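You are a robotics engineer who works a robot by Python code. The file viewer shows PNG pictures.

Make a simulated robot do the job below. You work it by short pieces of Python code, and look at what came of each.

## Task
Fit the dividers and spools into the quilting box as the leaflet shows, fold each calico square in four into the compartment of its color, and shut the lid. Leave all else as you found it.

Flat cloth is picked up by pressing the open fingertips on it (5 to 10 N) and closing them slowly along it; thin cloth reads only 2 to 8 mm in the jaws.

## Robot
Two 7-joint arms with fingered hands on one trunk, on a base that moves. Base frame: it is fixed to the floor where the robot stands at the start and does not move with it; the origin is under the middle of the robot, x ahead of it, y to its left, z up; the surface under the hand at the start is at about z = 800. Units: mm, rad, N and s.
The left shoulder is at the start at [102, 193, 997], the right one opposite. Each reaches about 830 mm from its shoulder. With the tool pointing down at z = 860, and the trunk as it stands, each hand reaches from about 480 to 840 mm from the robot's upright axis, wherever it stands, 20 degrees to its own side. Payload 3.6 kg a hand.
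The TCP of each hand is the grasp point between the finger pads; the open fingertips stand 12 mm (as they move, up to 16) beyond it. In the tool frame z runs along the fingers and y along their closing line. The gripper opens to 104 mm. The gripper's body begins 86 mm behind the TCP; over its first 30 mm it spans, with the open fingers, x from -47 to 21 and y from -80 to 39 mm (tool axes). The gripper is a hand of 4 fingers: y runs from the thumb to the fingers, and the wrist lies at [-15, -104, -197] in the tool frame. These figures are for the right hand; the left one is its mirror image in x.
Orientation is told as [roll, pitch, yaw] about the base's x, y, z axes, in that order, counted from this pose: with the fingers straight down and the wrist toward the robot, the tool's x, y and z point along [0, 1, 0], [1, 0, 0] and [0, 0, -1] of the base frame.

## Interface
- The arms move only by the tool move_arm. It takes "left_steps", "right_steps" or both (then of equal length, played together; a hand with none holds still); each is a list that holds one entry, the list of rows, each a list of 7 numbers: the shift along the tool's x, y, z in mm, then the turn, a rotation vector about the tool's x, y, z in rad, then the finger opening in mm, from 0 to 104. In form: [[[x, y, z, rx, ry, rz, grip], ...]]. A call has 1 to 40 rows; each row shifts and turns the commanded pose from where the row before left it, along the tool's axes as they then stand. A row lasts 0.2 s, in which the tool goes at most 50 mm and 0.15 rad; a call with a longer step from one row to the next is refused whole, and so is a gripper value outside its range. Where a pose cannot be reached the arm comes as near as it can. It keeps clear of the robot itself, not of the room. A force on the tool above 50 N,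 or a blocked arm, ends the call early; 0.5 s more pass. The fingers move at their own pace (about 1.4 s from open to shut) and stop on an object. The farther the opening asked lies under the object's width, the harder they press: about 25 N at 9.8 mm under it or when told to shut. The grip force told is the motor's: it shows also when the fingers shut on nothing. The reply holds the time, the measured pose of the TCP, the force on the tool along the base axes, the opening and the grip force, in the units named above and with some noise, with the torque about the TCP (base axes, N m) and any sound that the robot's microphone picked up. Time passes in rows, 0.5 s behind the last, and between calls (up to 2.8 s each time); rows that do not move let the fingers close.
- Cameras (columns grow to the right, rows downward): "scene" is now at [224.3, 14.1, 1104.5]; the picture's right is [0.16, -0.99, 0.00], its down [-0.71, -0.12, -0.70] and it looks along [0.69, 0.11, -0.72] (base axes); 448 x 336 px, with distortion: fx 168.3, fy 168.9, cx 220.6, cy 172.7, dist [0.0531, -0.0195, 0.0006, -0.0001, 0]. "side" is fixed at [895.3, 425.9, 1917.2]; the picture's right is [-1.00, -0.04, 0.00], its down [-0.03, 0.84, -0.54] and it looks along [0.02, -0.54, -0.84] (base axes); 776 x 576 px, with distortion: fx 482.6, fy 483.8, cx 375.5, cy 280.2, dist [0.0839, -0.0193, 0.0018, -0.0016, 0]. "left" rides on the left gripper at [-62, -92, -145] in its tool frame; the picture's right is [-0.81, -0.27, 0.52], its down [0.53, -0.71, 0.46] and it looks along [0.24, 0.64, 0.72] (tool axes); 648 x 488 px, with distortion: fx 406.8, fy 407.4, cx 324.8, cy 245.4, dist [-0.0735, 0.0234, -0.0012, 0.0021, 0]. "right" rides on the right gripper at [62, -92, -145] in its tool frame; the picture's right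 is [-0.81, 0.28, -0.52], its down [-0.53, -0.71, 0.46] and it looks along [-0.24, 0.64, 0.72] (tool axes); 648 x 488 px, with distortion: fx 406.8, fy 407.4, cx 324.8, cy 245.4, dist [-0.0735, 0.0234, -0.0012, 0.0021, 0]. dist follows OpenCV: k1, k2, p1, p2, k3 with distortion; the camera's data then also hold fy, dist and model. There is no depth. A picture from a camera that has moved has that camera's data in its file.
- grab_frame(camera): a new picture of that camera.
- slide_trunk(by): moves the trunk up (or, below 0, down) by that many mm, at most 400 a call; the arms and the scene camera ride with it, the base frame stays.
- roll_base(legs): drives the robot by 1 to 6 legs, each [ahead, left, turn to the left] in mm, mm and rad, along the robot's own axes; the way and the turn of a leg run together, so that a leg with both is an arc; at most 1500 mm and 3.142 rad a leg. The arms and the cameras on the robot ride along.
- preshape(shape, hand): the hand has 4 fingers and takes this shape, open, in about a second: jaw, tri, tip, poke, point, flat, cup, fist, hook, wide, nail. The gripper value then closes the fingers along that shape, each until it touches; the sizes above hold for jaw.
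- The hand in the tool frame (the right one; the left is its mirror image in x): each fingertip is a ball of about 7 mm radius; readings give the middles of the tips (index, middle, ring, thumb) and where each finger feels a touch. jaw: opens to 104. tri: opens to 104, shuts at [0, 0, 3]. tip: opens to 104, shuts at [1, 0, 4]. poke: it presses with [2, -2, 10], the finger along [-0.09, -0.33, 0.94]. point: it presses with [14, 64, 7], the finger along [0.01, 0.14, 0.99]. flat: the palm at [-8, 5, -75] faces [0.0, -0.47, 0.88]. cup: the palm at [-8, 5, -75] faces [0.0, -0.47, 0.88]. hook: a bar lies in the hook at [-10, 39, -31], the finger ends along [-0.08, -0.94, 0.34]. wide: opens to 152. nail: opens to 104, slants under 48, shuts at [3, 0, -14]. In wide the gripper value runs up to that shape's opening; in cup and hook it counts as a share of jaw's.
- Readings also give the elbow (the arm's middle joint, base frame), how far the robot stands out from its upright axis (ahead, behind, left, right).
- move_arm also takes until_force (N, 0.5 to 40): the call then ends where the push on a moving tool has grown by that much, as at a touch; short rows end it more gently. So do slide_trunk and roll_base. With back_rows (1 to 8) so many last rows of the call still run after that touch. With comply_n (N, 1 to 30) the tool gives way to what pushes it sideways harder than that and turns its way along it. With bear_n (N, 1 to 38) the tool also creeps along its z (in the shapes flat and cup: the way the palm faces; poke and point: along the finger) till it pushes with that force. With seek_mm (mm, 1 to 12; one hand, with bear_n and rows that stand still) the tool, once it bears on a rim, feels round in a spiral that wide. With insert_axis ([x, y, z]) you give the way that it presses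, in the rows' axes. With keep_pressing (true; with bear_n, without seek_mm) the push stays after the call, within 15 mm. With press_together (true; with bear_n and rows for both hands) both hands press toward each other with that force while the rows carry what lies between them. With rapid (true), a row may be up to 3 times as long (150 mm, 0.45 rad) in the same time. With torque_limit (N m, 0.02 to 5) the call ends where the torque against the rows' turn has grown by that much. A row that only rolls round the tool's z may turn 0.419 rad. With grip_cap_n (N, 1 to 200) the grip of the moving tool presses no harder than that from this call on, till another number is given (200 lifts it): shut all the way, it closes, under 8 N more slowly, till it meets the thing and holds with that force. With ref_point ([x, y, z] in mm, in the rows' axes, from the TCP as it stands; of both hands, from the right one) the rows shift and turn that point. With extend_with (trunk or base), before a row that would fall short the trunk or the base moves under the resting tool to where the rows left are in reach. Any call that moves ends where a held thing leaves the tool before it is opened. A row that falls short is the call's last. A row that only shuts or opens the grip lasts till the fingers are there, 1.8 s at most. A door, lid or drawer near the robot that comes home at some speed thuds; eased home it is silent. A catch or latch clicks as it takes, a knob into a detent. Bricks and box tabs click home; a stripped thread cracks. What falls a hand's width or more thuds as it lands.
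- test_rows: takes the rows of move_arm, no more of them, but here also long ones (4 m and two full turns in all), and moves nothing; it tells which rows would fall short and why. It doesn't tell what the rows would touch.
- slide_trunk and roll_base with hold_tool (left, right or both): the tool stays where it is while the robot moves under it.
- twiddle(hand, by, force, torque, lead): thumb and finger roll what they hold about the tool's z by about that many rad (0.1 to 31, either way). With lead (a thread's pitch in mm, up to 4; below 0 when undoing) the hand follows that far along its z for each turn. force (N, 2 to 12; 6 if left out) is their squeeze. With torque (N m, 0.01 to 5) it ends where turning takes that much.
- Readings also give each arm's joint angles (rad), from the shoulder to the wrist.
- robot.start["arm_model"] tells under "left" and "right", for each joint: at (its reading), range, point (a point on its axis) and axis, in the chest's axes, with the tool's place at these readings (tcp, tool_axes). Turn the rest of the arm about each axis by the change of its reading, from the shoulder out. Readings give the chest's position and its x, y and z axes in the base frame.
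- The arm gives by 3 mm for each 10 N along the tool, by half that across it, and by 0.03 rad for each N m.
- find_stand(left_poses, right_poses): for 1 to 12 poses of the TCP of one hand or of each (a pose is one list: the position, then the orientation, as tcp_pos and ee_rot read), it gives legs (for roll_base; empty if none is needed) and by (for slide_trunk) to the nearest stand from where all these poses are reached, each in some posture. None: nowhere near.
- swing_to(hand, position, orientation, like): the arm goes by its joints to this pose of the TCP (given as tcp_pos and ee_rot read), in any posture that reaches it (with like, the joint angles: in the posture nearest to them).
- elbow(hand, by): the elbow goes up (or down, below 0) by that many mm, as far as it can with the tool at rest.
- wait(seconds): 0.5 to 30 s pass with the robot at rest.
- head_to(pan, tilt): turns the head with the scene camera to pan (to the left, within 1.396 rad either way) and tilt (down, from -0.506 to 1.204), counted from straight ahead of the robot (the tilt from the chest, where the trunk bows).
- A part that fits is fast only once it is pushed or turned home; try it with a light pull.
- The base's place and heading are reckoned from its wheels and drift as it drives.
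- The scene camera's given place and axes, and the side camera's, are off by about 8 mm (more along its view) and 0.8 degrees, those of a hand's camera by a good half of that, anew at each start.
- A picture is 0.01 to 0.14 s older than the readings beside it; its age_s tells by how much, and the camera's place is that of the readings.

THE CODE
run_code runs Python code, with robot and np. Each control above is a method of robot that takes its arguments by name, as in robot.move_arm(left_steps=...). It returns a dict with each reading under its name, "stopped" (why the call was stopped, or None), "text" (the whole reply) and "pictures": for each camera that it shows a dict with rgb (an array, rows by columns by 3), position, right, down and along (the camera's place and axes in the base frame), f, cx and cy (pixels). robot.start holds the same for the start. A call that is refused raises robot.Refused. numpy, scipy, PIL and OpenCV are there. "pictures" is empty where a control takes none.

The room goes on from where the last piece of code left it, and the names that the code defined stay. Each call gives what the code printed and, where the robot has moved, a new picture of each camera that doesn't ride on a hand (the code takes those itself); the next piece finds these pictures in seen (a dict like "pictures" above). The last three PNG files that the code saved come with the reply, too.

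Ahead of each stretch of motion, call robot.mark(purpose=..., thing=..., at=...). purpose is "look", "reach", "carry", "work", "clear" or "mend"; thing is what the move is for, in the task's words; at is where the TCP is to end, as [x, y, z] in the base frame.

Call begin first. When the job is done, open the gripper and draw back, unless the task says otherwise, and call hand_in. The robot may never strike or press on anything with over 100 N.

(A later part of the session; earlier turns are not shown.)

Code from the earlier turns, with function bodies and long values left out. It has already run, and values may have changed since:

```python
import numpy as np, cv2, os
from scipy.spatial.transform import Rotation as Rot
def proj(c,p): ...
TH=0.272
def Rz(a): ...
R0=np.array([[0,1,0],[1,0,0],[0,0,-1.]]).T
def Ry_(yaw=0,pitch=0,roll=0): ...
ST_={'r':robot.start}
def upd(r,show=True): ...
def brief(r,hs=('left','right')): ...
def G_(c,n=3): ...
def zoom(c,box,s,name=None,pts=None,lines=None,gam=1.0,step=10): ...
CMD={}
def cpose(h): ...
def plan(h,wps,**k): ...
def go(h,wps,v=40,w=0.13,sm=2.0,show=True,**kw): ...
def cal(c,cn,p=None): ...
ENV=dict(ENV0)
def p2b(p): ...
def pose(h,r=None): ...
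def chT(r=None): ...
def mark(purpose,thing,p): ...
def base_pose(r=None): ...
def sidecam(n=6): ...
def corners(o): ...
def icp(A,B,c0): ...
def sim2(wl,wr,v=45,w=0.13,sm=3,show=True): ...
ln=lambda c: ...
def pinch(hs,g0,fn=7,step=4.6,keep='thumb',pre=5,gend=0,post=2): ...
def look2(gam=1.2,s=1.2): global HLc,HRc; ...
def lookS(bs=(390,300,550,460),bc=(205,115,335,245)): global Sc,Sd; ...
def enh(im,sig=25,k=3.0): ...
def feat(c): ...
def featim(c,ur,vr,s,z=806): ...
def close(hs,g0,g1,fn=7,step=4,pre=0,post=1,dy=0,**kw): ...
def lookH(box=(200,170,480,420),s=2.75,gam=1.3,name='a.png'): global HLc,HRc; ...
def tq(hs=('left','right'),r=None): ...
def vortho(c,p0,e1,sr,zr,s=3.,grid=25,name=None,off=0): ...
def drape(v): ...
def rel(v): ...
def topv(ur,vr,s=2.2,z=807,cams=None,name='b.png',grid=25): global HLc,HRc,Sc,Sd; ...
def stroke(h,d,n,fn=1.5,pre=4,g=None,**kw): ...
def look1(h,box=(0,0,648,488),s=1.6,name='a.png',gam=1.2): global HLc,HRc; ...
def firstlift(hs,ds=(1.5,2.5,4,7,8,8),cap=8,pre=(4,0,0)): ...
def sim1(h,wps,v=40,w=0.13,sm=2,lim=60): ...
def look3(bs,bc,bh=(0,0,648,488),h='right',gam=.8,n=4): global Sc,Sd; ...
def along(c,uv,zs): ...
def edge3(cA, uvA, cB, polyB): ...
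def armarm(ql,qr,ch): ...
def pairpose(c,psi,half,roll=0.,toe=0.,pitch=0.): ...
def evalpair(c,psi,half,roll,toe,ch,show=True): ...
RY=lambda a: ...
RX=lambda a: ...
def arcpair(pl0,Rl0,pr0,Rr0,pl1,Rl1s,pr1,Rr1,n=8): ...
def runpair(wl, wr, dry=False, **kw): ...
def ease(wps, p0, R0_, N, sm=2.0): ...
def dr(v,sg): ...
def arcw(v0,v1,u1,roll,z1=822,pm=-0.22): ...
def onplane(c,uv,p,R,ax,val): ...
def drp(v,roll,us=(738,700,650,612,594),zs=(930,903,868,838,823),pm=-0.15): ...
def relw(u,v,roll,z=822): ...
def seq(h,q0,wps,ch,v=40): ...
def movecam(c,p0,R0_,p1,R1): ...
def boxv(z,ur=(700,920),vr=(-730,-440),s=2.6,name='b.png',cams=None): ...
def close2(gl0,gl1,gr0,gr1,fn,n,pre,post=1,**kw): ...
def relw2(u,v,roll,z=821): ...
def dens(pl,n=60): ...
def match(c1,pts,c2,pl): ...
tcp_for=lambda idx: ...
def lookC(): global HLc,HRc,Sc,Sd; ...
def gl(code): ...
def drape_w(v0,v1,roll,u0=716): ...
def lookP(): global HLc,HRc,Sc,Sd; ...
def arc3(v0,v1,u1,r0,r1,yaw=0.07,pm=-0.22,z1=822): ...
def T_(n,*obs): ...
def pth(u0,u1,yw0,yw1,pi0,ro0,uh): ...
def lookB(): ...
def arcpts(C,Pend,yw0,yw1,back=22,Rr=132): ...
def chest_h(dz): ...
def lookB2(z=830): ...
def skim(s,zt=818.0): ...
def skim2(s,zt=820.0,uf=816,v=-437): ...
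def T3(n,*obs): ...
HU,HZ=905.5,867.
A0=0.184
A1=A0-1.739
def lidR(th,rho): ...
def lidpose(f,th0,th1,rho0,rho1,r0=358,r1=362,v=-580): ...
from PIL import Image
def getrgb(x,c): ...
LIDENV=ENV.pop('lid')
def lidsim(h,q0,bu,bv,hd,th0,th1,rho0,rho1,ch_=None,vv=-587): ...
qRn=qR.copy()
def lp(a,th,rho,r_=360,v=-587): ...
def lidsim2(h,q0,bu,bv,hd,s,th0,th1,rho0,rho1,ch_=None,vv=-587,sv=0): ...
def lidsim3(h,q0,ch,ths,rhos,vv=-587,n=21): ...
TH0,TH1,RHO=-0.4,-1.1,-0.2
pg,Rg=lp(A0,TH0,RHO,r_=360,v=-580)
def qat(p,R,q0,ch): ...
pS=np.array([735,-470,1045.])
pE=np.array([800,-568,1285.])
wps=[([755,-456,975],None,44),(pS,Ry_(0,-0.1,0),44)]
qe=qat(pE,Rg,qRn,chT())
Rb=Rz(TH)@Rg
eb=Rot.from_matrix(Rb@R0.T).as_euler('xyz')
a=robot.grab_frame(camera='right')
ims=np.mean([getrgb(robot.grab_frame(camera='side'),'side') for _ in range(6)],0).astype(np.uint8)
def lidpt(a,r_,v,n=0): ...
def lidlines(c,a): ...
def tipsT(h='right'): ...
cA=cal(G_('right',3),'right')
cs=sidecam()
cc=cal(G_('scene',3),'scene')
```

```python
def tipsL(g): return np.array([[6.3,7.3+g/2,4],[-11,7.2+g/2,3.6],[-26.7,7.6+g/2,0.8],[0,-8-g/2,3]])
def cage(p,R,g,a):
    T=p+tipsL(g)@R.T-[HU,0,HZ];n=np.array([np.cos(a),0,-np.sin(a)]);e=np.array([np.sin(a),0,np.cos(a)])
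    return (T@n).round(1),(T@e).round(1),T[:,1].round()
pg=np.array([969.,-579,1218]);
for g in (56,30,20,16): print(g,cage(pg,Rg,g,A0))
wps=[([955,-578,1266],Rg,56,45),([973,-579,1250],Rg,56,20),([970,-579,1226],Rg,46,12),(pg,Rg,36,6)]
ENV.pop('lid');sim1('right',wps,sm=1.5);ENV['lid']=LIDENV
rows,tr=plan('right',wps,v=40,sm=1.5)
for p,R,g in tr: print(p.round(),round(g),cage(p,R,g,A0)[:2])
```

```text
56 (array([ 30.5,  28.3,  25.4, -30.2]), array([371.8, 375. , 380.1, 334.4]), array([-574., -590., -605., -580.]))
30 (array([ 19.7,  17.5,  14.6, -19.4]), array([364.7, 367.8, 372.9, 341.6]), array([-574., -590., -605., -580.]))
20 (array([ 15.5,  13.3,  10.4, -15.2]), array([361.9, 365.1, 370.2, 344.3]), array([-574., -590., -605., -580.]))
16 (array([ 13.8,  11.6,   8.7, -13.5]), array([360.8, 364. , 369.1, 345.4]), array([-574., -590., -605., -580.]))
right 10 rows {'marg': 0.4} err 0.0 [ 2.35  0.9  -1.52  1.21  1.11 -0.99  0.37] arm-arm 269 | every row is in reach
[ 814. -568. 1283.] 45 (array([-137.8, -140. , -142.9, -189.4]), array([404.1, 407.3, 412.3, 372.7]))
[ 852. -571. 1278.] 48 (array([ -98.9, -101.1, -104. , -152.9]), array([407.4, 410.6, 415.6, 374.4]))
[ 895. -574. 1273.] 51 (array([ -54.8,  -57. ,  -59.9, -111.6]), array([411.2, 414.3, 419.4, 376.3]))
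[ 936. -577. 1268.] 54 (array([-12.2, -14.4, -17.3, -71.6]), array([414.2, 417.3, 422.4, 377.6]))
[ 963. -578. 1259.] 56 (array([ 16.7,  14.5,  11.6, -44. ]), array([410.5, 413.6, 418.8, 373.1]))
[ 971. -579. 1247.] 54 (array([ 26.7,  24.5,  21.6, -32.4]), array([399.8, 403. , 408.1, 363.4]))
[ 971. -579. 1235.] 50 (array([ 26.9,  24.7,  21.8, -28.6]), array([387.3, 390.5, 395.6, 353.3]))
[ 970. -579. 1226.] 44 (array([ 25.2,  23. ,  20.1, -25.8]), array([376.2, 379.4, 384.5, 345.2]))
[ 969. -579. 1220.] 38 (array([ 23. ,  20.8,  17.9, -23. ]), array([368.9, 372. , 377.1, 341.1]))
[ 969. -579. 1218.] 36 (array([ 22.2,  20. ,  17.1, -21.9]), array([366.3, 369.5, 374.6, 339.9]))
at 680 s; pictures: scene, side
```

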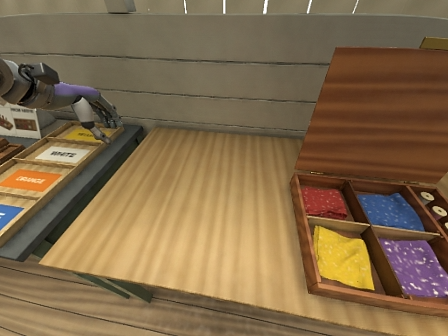

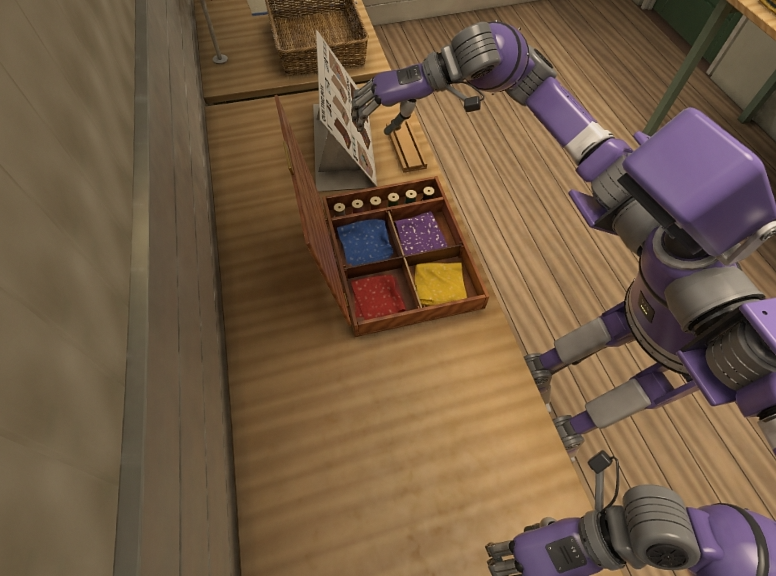

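```python
pg=np.array([969.5,-579,1215])
wps=[([955,-578,1266],Rg,56,45),([973,-579,1250],Rg,56,20),([970.5,-579,1226],Rg,44,12),(pg,Rg,28,5),(pg,Rg,20,5)]
mark('reach','lid',pg)
r=go('right',wps,v=40,sm=1.5)
print(r['text'].count('touch'),[l for l in r['text'].split('\n') if 'touch' in l or 'sound' in l])
cA=cal(G_('right',3),'right')
zoom(cA,(150,150,510,450),3.5,'s1.png',lines=lidlines(cA,A0),pts=proj(cA,tipsT()),step=20,gam=0.7)
cs=sidecam();zoom(cs,(250,100,370,230),8,'s2.png',pts=proj(cs,tipsT()),step=20,gam=0.8)
print(tipsT().round(1))
```

```text
t 683.6 stopped: None
  right [ 968.9 -579.2 1216.2] [-0.199 -0.399 -0.001] F [ 0.5 -0.2 -0.1] M [ 0.02 -0.04  0.03] w 20.8 gf 0.0 q [ 2.35  0.9  -1.53  1.2   1.12 -0.98  0.38]
  | right_touch: [-, -, [-28.0, 13.2, -2.5], -]
  | right joints allow a turn about the tool's z of: [1.571, -0.873]
  | stops so far: 1
1 ['right_touch: [-, -, [-28.0, 13.2, -2.5], -]']
[[ 984.6 -574.8 1218.9]
 [ 984.2 -590.6 1221.7]
 [ 984.1 -605.5 1228.3]
 [ 957.4 -578.9 1209.4]]
at 684 s; pictures: scene, side, s1.png, s2.png
```

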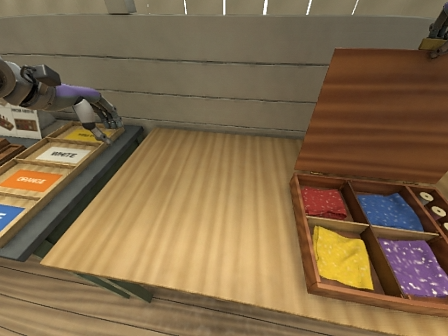

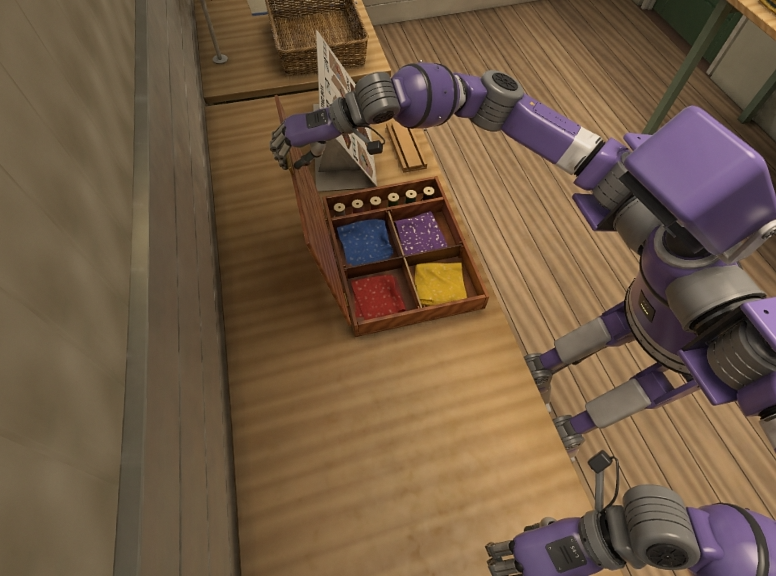

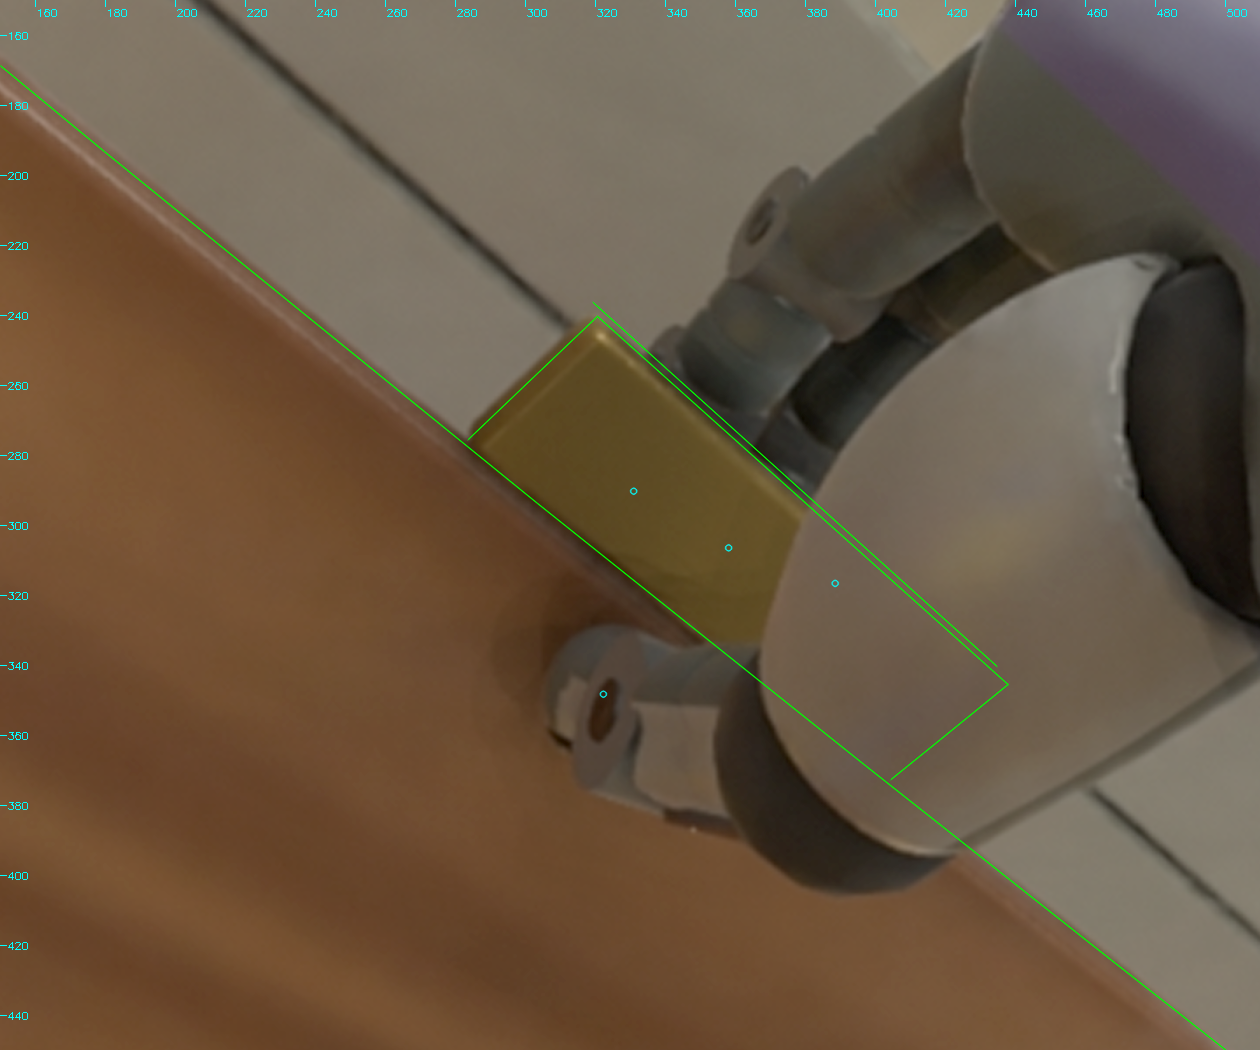

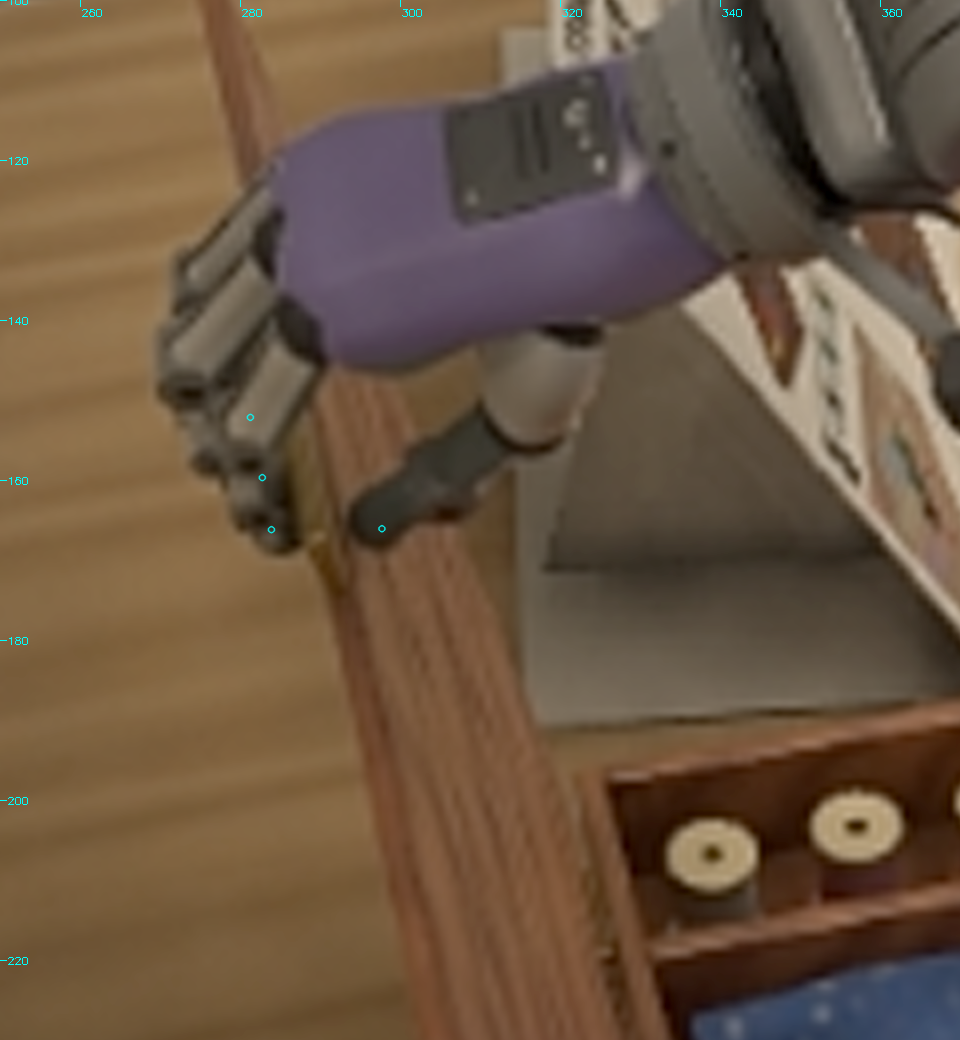

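```python
mark('work','lid',[804,-580,1216])
r=robot.roll_base(legs=[[-165,0,0]],until_force=8);upd(r,False);CMD.clear();brief(r,('right',));print(base_pose())
cA=cal(G_('right',3),'right')
T_=tipsT();print(T_.round(1));d_=T_[3]-[HU,0,HZ];rt=np.hypot(d_[0],d_[2]);at=np.arctan2(d_[0],d_[2]);print(rt,at)
zoom(cA,(150,150,510,450),3.5,'s1.png',lines=lidlines(cA,at+9.5/rt),pts=proj(cA,tipsT()),step=20,gam=0.7)
cs=sidecam();zoom(cs,(280,70,500,350),4.5,'s2.png',lines=lidlines(cs,at+9.5/rt),pts=proj(cs,tipsT()),step=20,gam=0.8)
```

```text
t 689.9 stopped: None
  right [ 805.1 -581.5 1217.8] [-0.199 -0.4   -0.003] F [-0.4  0.1 -0.2] M [ 0.01 -0.01  0.02] w 18.9 gf 0.2 q [ 2.35  0.9  -1.53  1.21  1.12 -0.98  0.38]
  | right_touch: [-, -, -, [0.5, -10.7, 3.9]]
  | stops so far: 1
(np.float64(95.92375354649722), np.float64(-197.22666581903994), np.float64(0.0066464807444786))
[[ 822.1 -576.6 1219.6]
 [ 821.2 -593.2 1223.2]
 [ 819.5 -608.  1229.9]
 [ 790.2 -581.8 1208.7]]
360.60797158136387 -0.3254448633992984
at 690 s; pictures: scene, side, s1.png, s2.png
```

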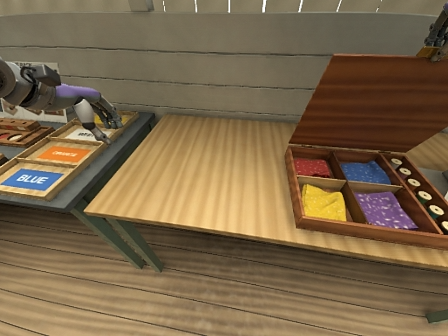

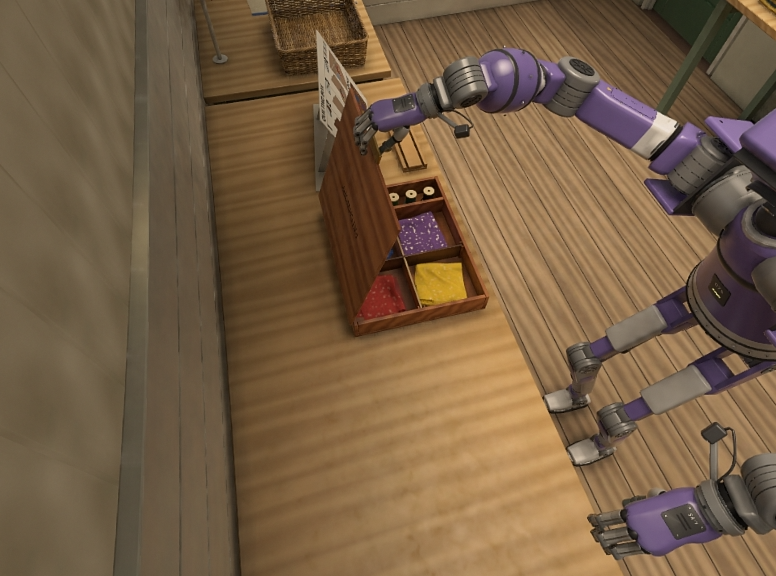

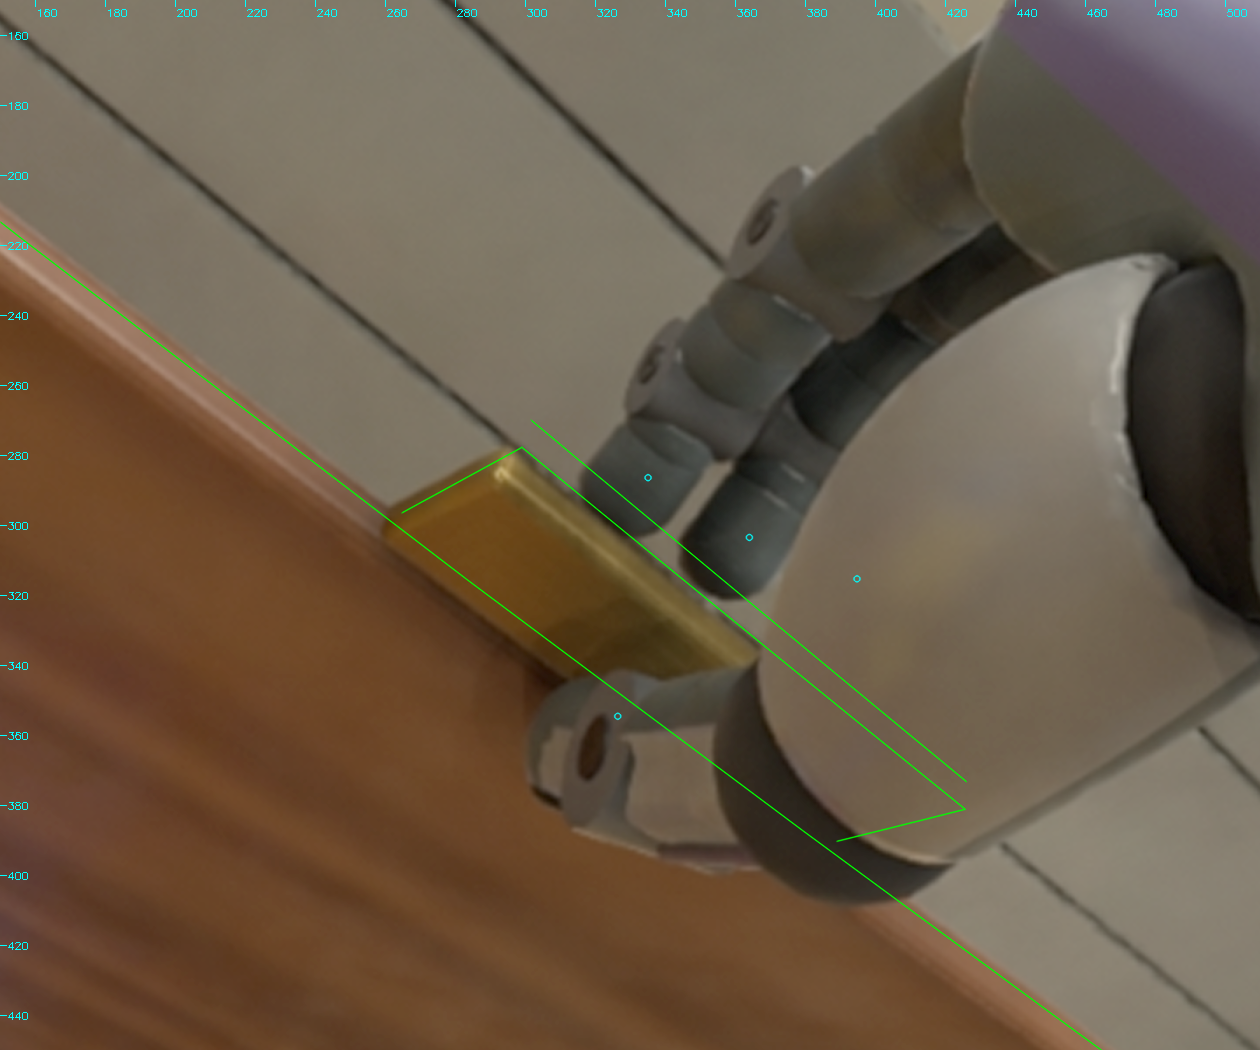

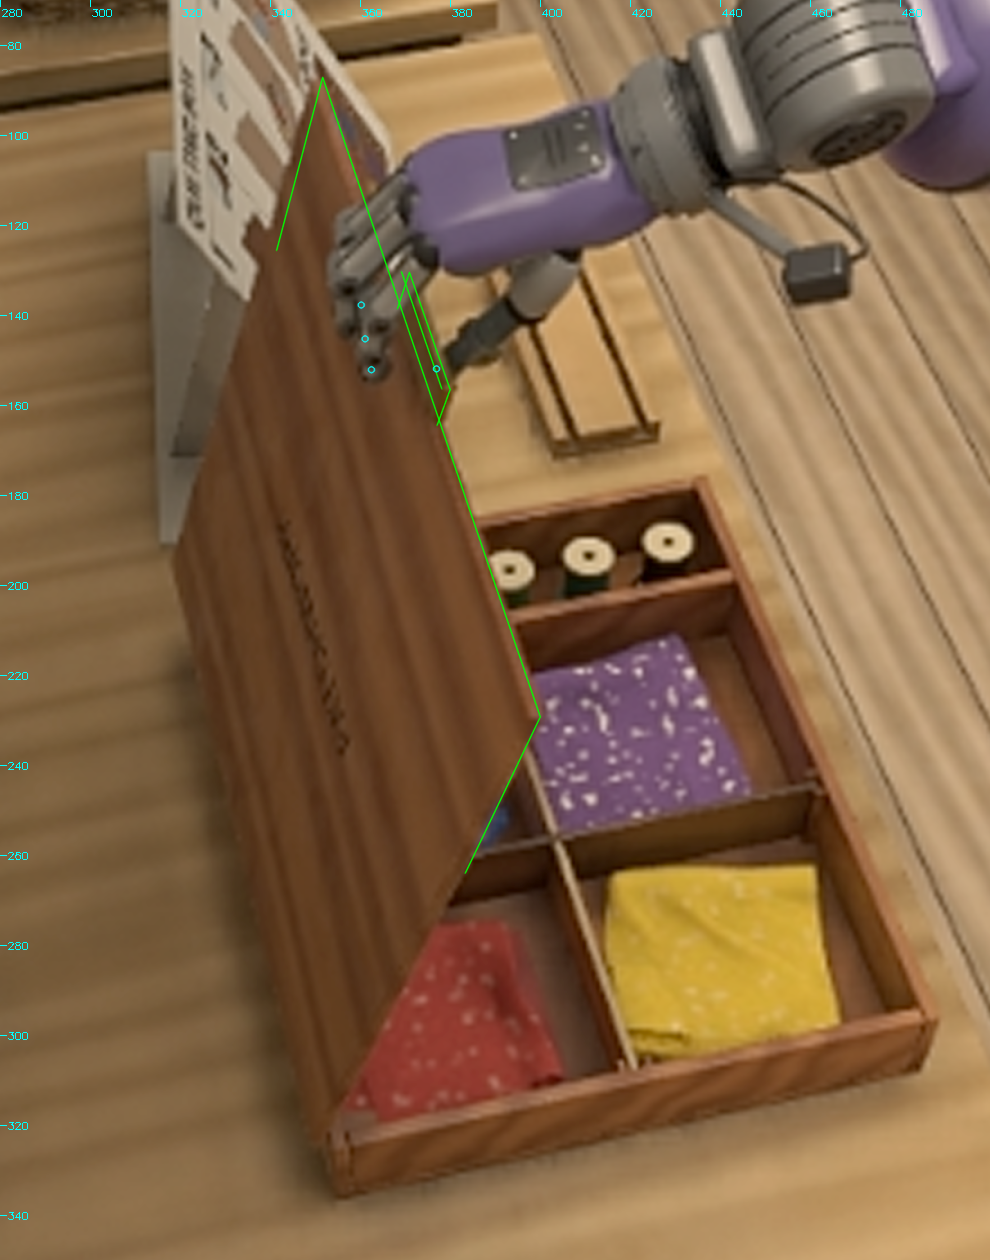

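```python
def thpose(a,r_,th,v=-582,g=20,rho=RHO):
    R_=lidR(th,rho);return np.array([HU+r_*np.sin(a),v,HZ+r_*np.cos(a)])-R_@tipsL(g)[3],R_
aS,aM=at,-1.47
wps=[]
for f in np.linspace(0,1,15)[1:]:
    a=aS+(aM-aS)*f;r_=np.interp(f,[0,0.25,0.8,1],[rt,357,357,363]);th=TH0+(TH1-TH0)*f
    p,R_=thpose(a,r_,th);wps.append((p,R_,20,np.interp(f,[0,.15,.8,1],[16,24,24,14])))
ENV.pop('lid');Q=sim1('right',wps,sm=1.5);ENV['lid']=LIDENV
rows,tr=plan('right',wps,sm=1.5)
for (p,R,g),q in zip(tr,Q):
    t_=p+R@tipsL(g)[3]-[HU,0,HZ];a=np.arctan2(t_[0],t_[2])+10/360;print(p.round(),round(a,2),*cage(p,R,g,a)[:2],q.round(2))
pe,Re=thpose(-1.60,366,TH1)
rows2,_=plan('right',wps+[(pe,Re,20,10)],sm=1.5);print(len(rows2),robot.test_rows(right_steps=[rows2])['text'])
```

```text
right 21 rows {'marg': 0.19} err 0.0 [ 1.57  1.43 -2.18  2.05 -1.18 -1.45  2.38] arm-arm 269 | every row is in reach
[ 799. -582. 1216.] -0.32 [ 25.4  24.9  24.7 -10. ] [360.8 364.6 370.5 359.7] [ 2.35  0.93 -1.54  1.25  1.1  -0.98  0.41]
[ 783. -581. 1209.] -0.37 [ 25.4  25.   24.9 -10. ] [359.6 363.4 369.3 359.2] [ 2.34  1.01 -1.54  1.39  1.04 -0.97  0.49]
[ 763. -581. 1200.] -0.42 [ 25.4  25.1  25.2 -10. ] [358.2 362.  367.9 358.5] [ 2.32  1.1  -1.54  1.53  0.97 -0.96  0.58]
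[ 743. -581. 1190.] -0.49 [25.4 25.2 25.4 -9.9] [356.5 360.3 366.2 357.7] [ 2.3   1.19 -1.55  1.67  0.89 -0.94  0.67]
[ 723. -581. 1177.] -0.55 [25.4 25.3 25.7 -9.9] [354.9 358.7 364.5 357. ] [ 2.27  1.27 -1.55  1.8   0.81 -0.92  0.76]
[ 704. -581. 1164.] -0.62 [25.3 25.3 25.8 -9.9] [353.6 357.4 363.2 356.6] [ 2.24  1.35 -1.56  1.91  0.71 -0.9   0.86]
[ 686. -581. 1150.] -0.68 [25.2 25.3 26.  -9.9] [352.6 356.4 362.3 356.5] [ 2.2   1.43 -1.57  2.02  0.6  -0.87  0.96]
[ 668. -581. 1135.] -0.75 [25.1 25.3 26.1 -9.9] [351.7 355.6 361.4 356.5] [ 2.15  1.5  -1.59  2.11  0.47 -0.84  1.07]
[ 651. -581. 1119.] -0.81 [25.  25.3 26.3 -9.9] [350.8 354.6 360.4 356.5] [ 2.11  1.56 -1.62  2.18  0.31 -0.82  1.19]
[ 636. -581. 1101.] -0.88 [24.9 25.2 26.3 -9.9] [349.9 353.7 359.5 356.5] [ 2.06  1.62 -1.67  2.24  0.13 -0.8   1.34]
[ 622. -581. 1083.] -0.94 [24.7 25.1 26.4 -9.9] [349.  352.8 358.6 356.5] [ 2.02  1.66 -1.73  2.29 -0.07 -0.79  1.49]
[ 609. -581. 1064.] -1.01 [24.5 25.  26.4 -9.9] [348.2 352.  357.7 356.5] [ 1.99  1.69 -1.81  2.31 -0.28 -0.81  1.65]
[ 597. -581. 1044.] -1.07 [24.3 24.9 26.5 -9.9] [347.3 351.1 356.8 356.5] [ 1.95  1.7  -1.89  2.32 -0.49 -0.85  1.81]
[ 586. -581. 1023.] -1.14 [24.  24.8 26.5 -9.9] [346.5 350.2 355.8 356.5] [ 1.91  1.69 -1.98  2.31 -0.69 -0.92  1.95]
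[ 577. -581. 1003.] -1.2 [23.7 24.6 26.4 -9.9] [346.  349.7 355.3 356.8] [ 1.87  1.67 -2.06  2.28 -0.85 -1.    2.07]
[ 569. -581.  984.] -1.26 [23.5 24.4 26.4 -9.9] [346.3 350.  355.5 357.9] [ 1.82  1.63 -2.13  2.25 -0.97 -1.1   2.17]
[ 563. -581.  966.] -1.31 [ 23.2  24.2  26.3 -10. ] [346.8 350.5 356.  359.1] [ 1.78  1.58 -2.18  2.21 -1.05 -1.2   2.24]
[ 558. -581.  951.] -1.36 [ 22.9  24.   26.2 -10. ] [347.5 351.2 356.6 360.4] [ 1.72  1.53 -2.2   2.16 -1.11 -1.29  2.3 ]
[ 554. -581.  937.] -1.4 [ 22.7  23.8  26.1 -10. ] [348.  351.7 357.1 361.4] [ 1.65  1.48 -2.2   2.11 -1.15 -1.37  2.34]
[ 551. -581.  925.] -1.43 [ 22.5  23.7  26.  -10.1] [348.6 352.2 357.6 362.4] [ 1.6   1.44 -2.19  2.07 -1.17 -1.43  2.37]
[ 550. -581.  921.] -1.44 [ 22.4  23.6  26.  -10.1] [348.9 352.6 357.9 362.9] [ 1.57  1.43 -2.18  2.05 -1.18 -1.45  2.38]
26 every row is in reach
right fingertips at the last pose, as now bent (base frame): [[684.0, -413.0, 884.0], [686.0, -430.0, 886.0], [684.0, -446.0, 890.0], [668.0, -424.0, 854.0]]
at 690 s; pictures: scene, side
```

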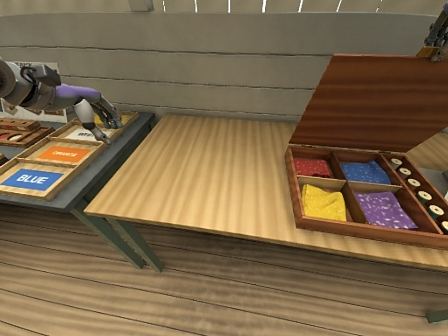

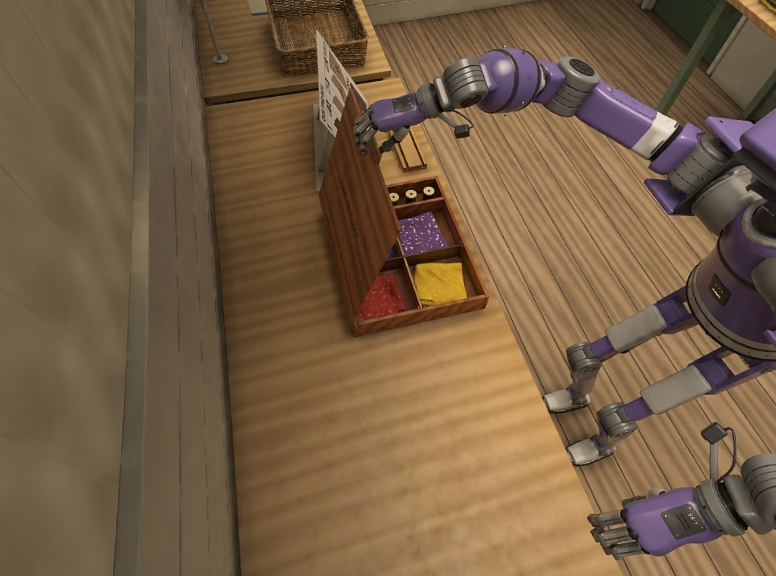

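```python
wps=[(w[0],w[1],w[2],min(w[3],20)) for w in wps]
mark('work','lid',pe)
r=go('right',wps,sm=1.5,grip_cap_n=20)
cA=cal(G_('right',3),'right')
T_=tipsT();print(T_.round(1));d_=T_[3]-[HU,0,HZ];rt=np.hypot(d_[0],d_[2]);at=np.arctan2(d_[0],d_[2]);print(rt,at)
boxl=lambda c:[proj(c,np.linspace([552,-400,z],[552,-760,z],30)) for z in (866,806)]
zoom(cA,(100,130,500,480),3.2,'s1.png',lines=lidlines(cA,at+9.5/rt)+boxl(cA),pts=proj(cA,tipsT()),step=20,gam=0.7)
cs=sidecam();zoom(cs,(310,160,560,350),5,'s2.png',lines=lidlines(cs,at+9.5/rt),pts=proj(cs,tipsT()),step=20,gam=0.8)
```

```text
t 694.9 stopped: None
  right [ 551.9 -580.4  917.1] [-0.198 -1.103 -0.002] F [ 0.   0.4 -1.7] M [-0.   -0.04  0.  ] w 21.6 gf 0.2 q [ 1.59  1.42 -2.2   2.05 -1.18 -1.46  2.39]
  | right_touch: [-, -, -, [0.3, -11.3, -0.2]]
  | right joints allow a turn about the tool's z of: [1.222, -1.745]
  | stops so far: 1
[[ 563.7 -575.3  929.4]
 [ 560.7 -592.   931.6]
 [ 555.1 -606.6  934.4]
 [ 546.4 -580.7  900.5]]
360.61365887228266 -1.4777889016934225
at 695 s; pictures: scene, side, s1.png, s2.png
```

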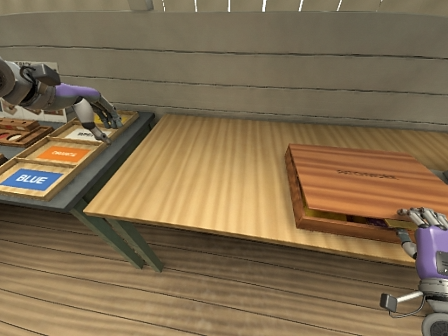

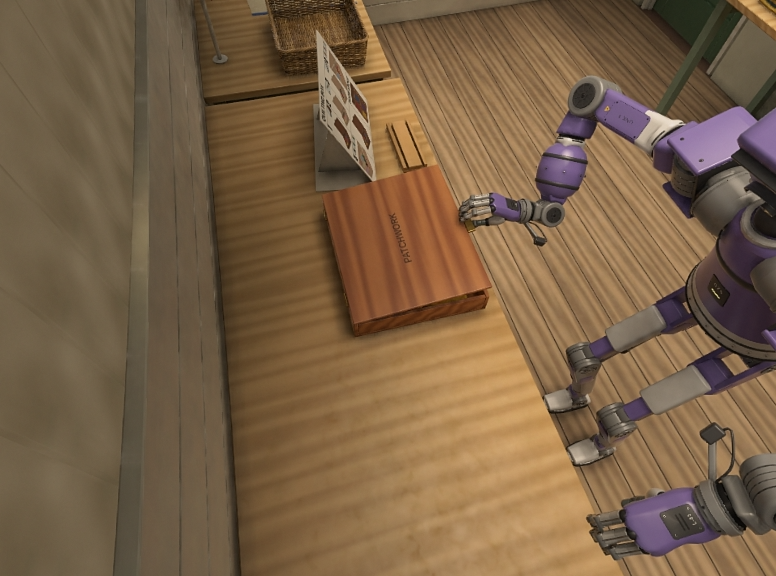

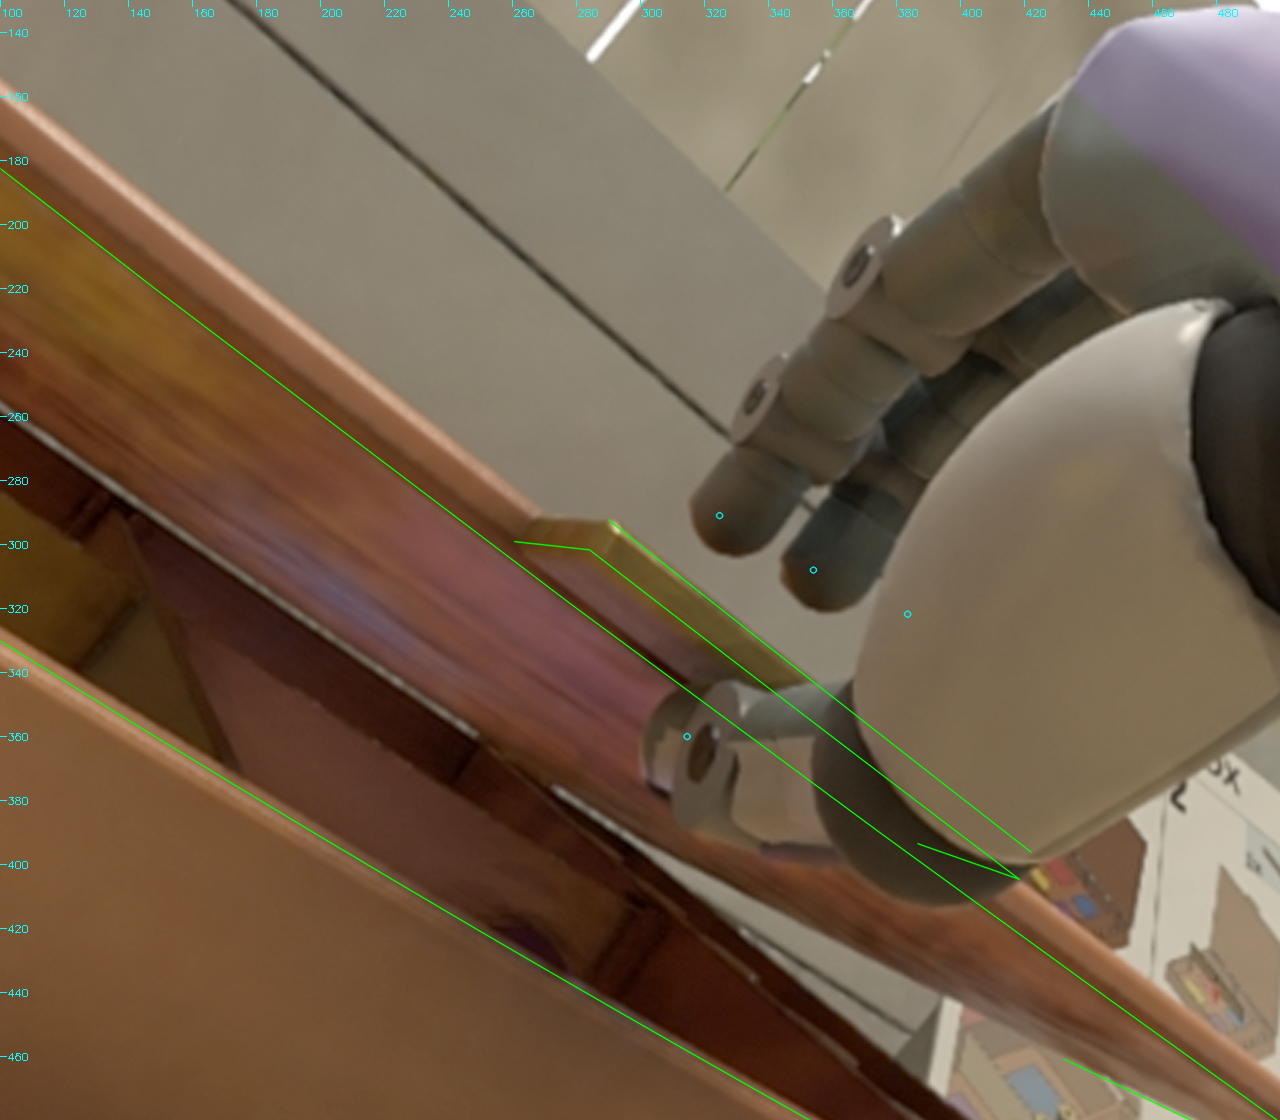

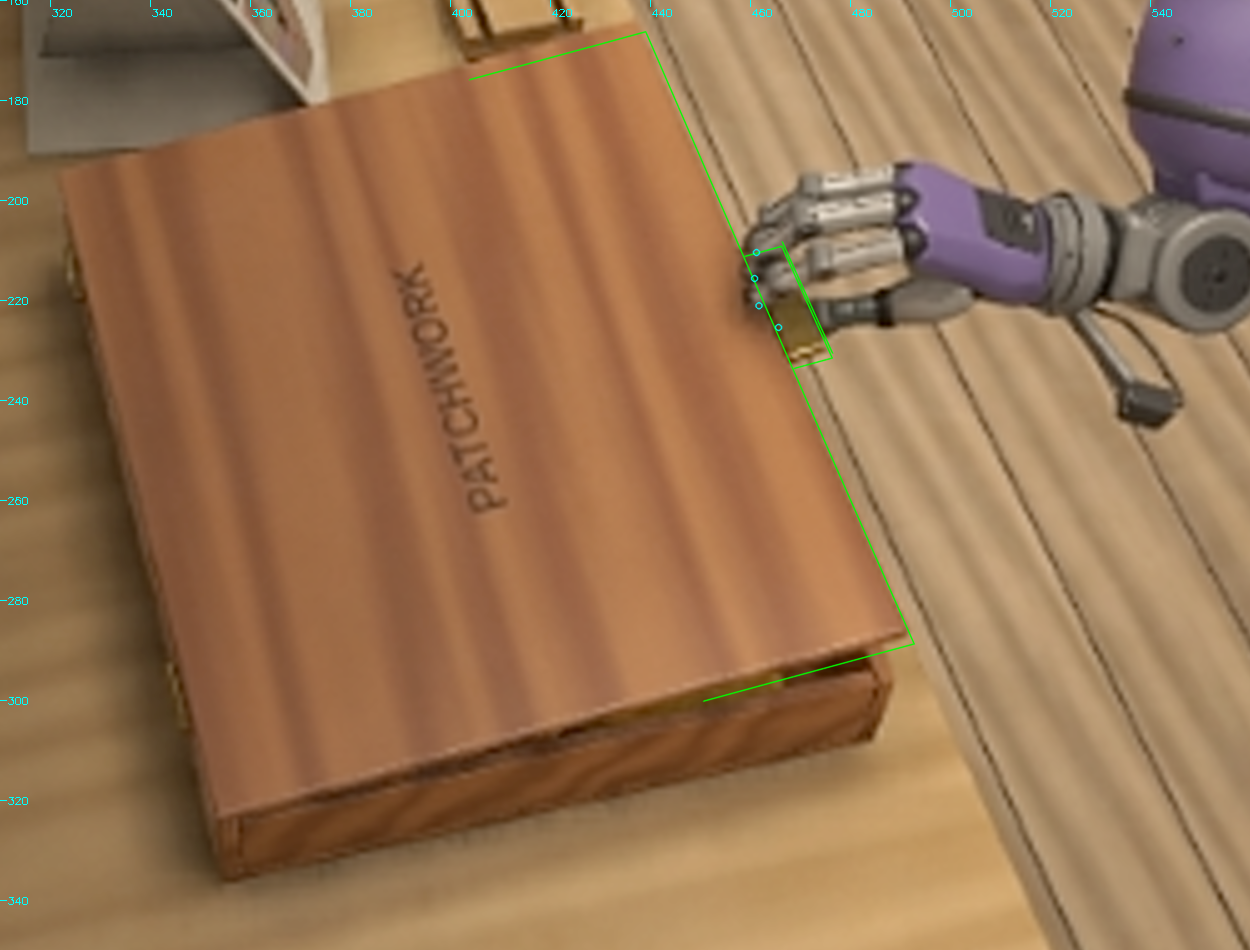

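```python
pc,Rc_=cpose('right')[:2];pm,Rm=pose('right');print(pc.round(1),pm.round(1));off=pc-pm
wps=[(np.array([546.5,-581,899])+off,Rc_,20,8),(np.array([544.5,-581,886])+off,Rc_,20,5),(np.array([544.5,-581,864])+off,Rc_,20,4)]
mark('work','lid',[544.5,-581,869])
r=go('right',wps,sm=1,until_force=6)
print([l for l in r['text'].split('\n') if 'sound' in l or 'hear' in l])
cA=cal(G_('right',3),'right')
T_=tipsT();print(T_.round(1))
zoom(cA,(0,60,520,480),2.5,'s1.png',pts=proj(cA,tipsT()),step=20,gam=0.7)
cs=sidecam();zoom(cs,(310,160,560,350),5,'s2.png',lines=lidlines(cs,A1),step=20,gam=0.8)
```

```text
[ 549.9 -581.4  920.9] [ 551.9 -580.4  917.1]
t 698.0 stopped: None
  right [ 543.4 -580.5  866.2] [-0.198 -1.103 -0.002] F [-0.8  0.4  1.6] M [ 0.    0.01 -0.02] w 19.5 gf 0.1 q [ 1.36  1.29 -2.1   1.88 -1.21 -1.56  2.46]
  | right_touch: [[6.7, 13.2, 7.0], [-9.8, 10.5, 7.3], -, -]
  | right joints allow a turn about the tool's z of: [3.84, -1.745]
  | stops so far: 1
[]
[[ 556.3 -575.6  880.3]
 [ 552.2 -592.1  880.7]
 [ 546.5 -606.7  883.5]
 [ 537.9 -580.8  849.6]]
at 698 s; pictures: scene, side, s1.png, s2.png
```

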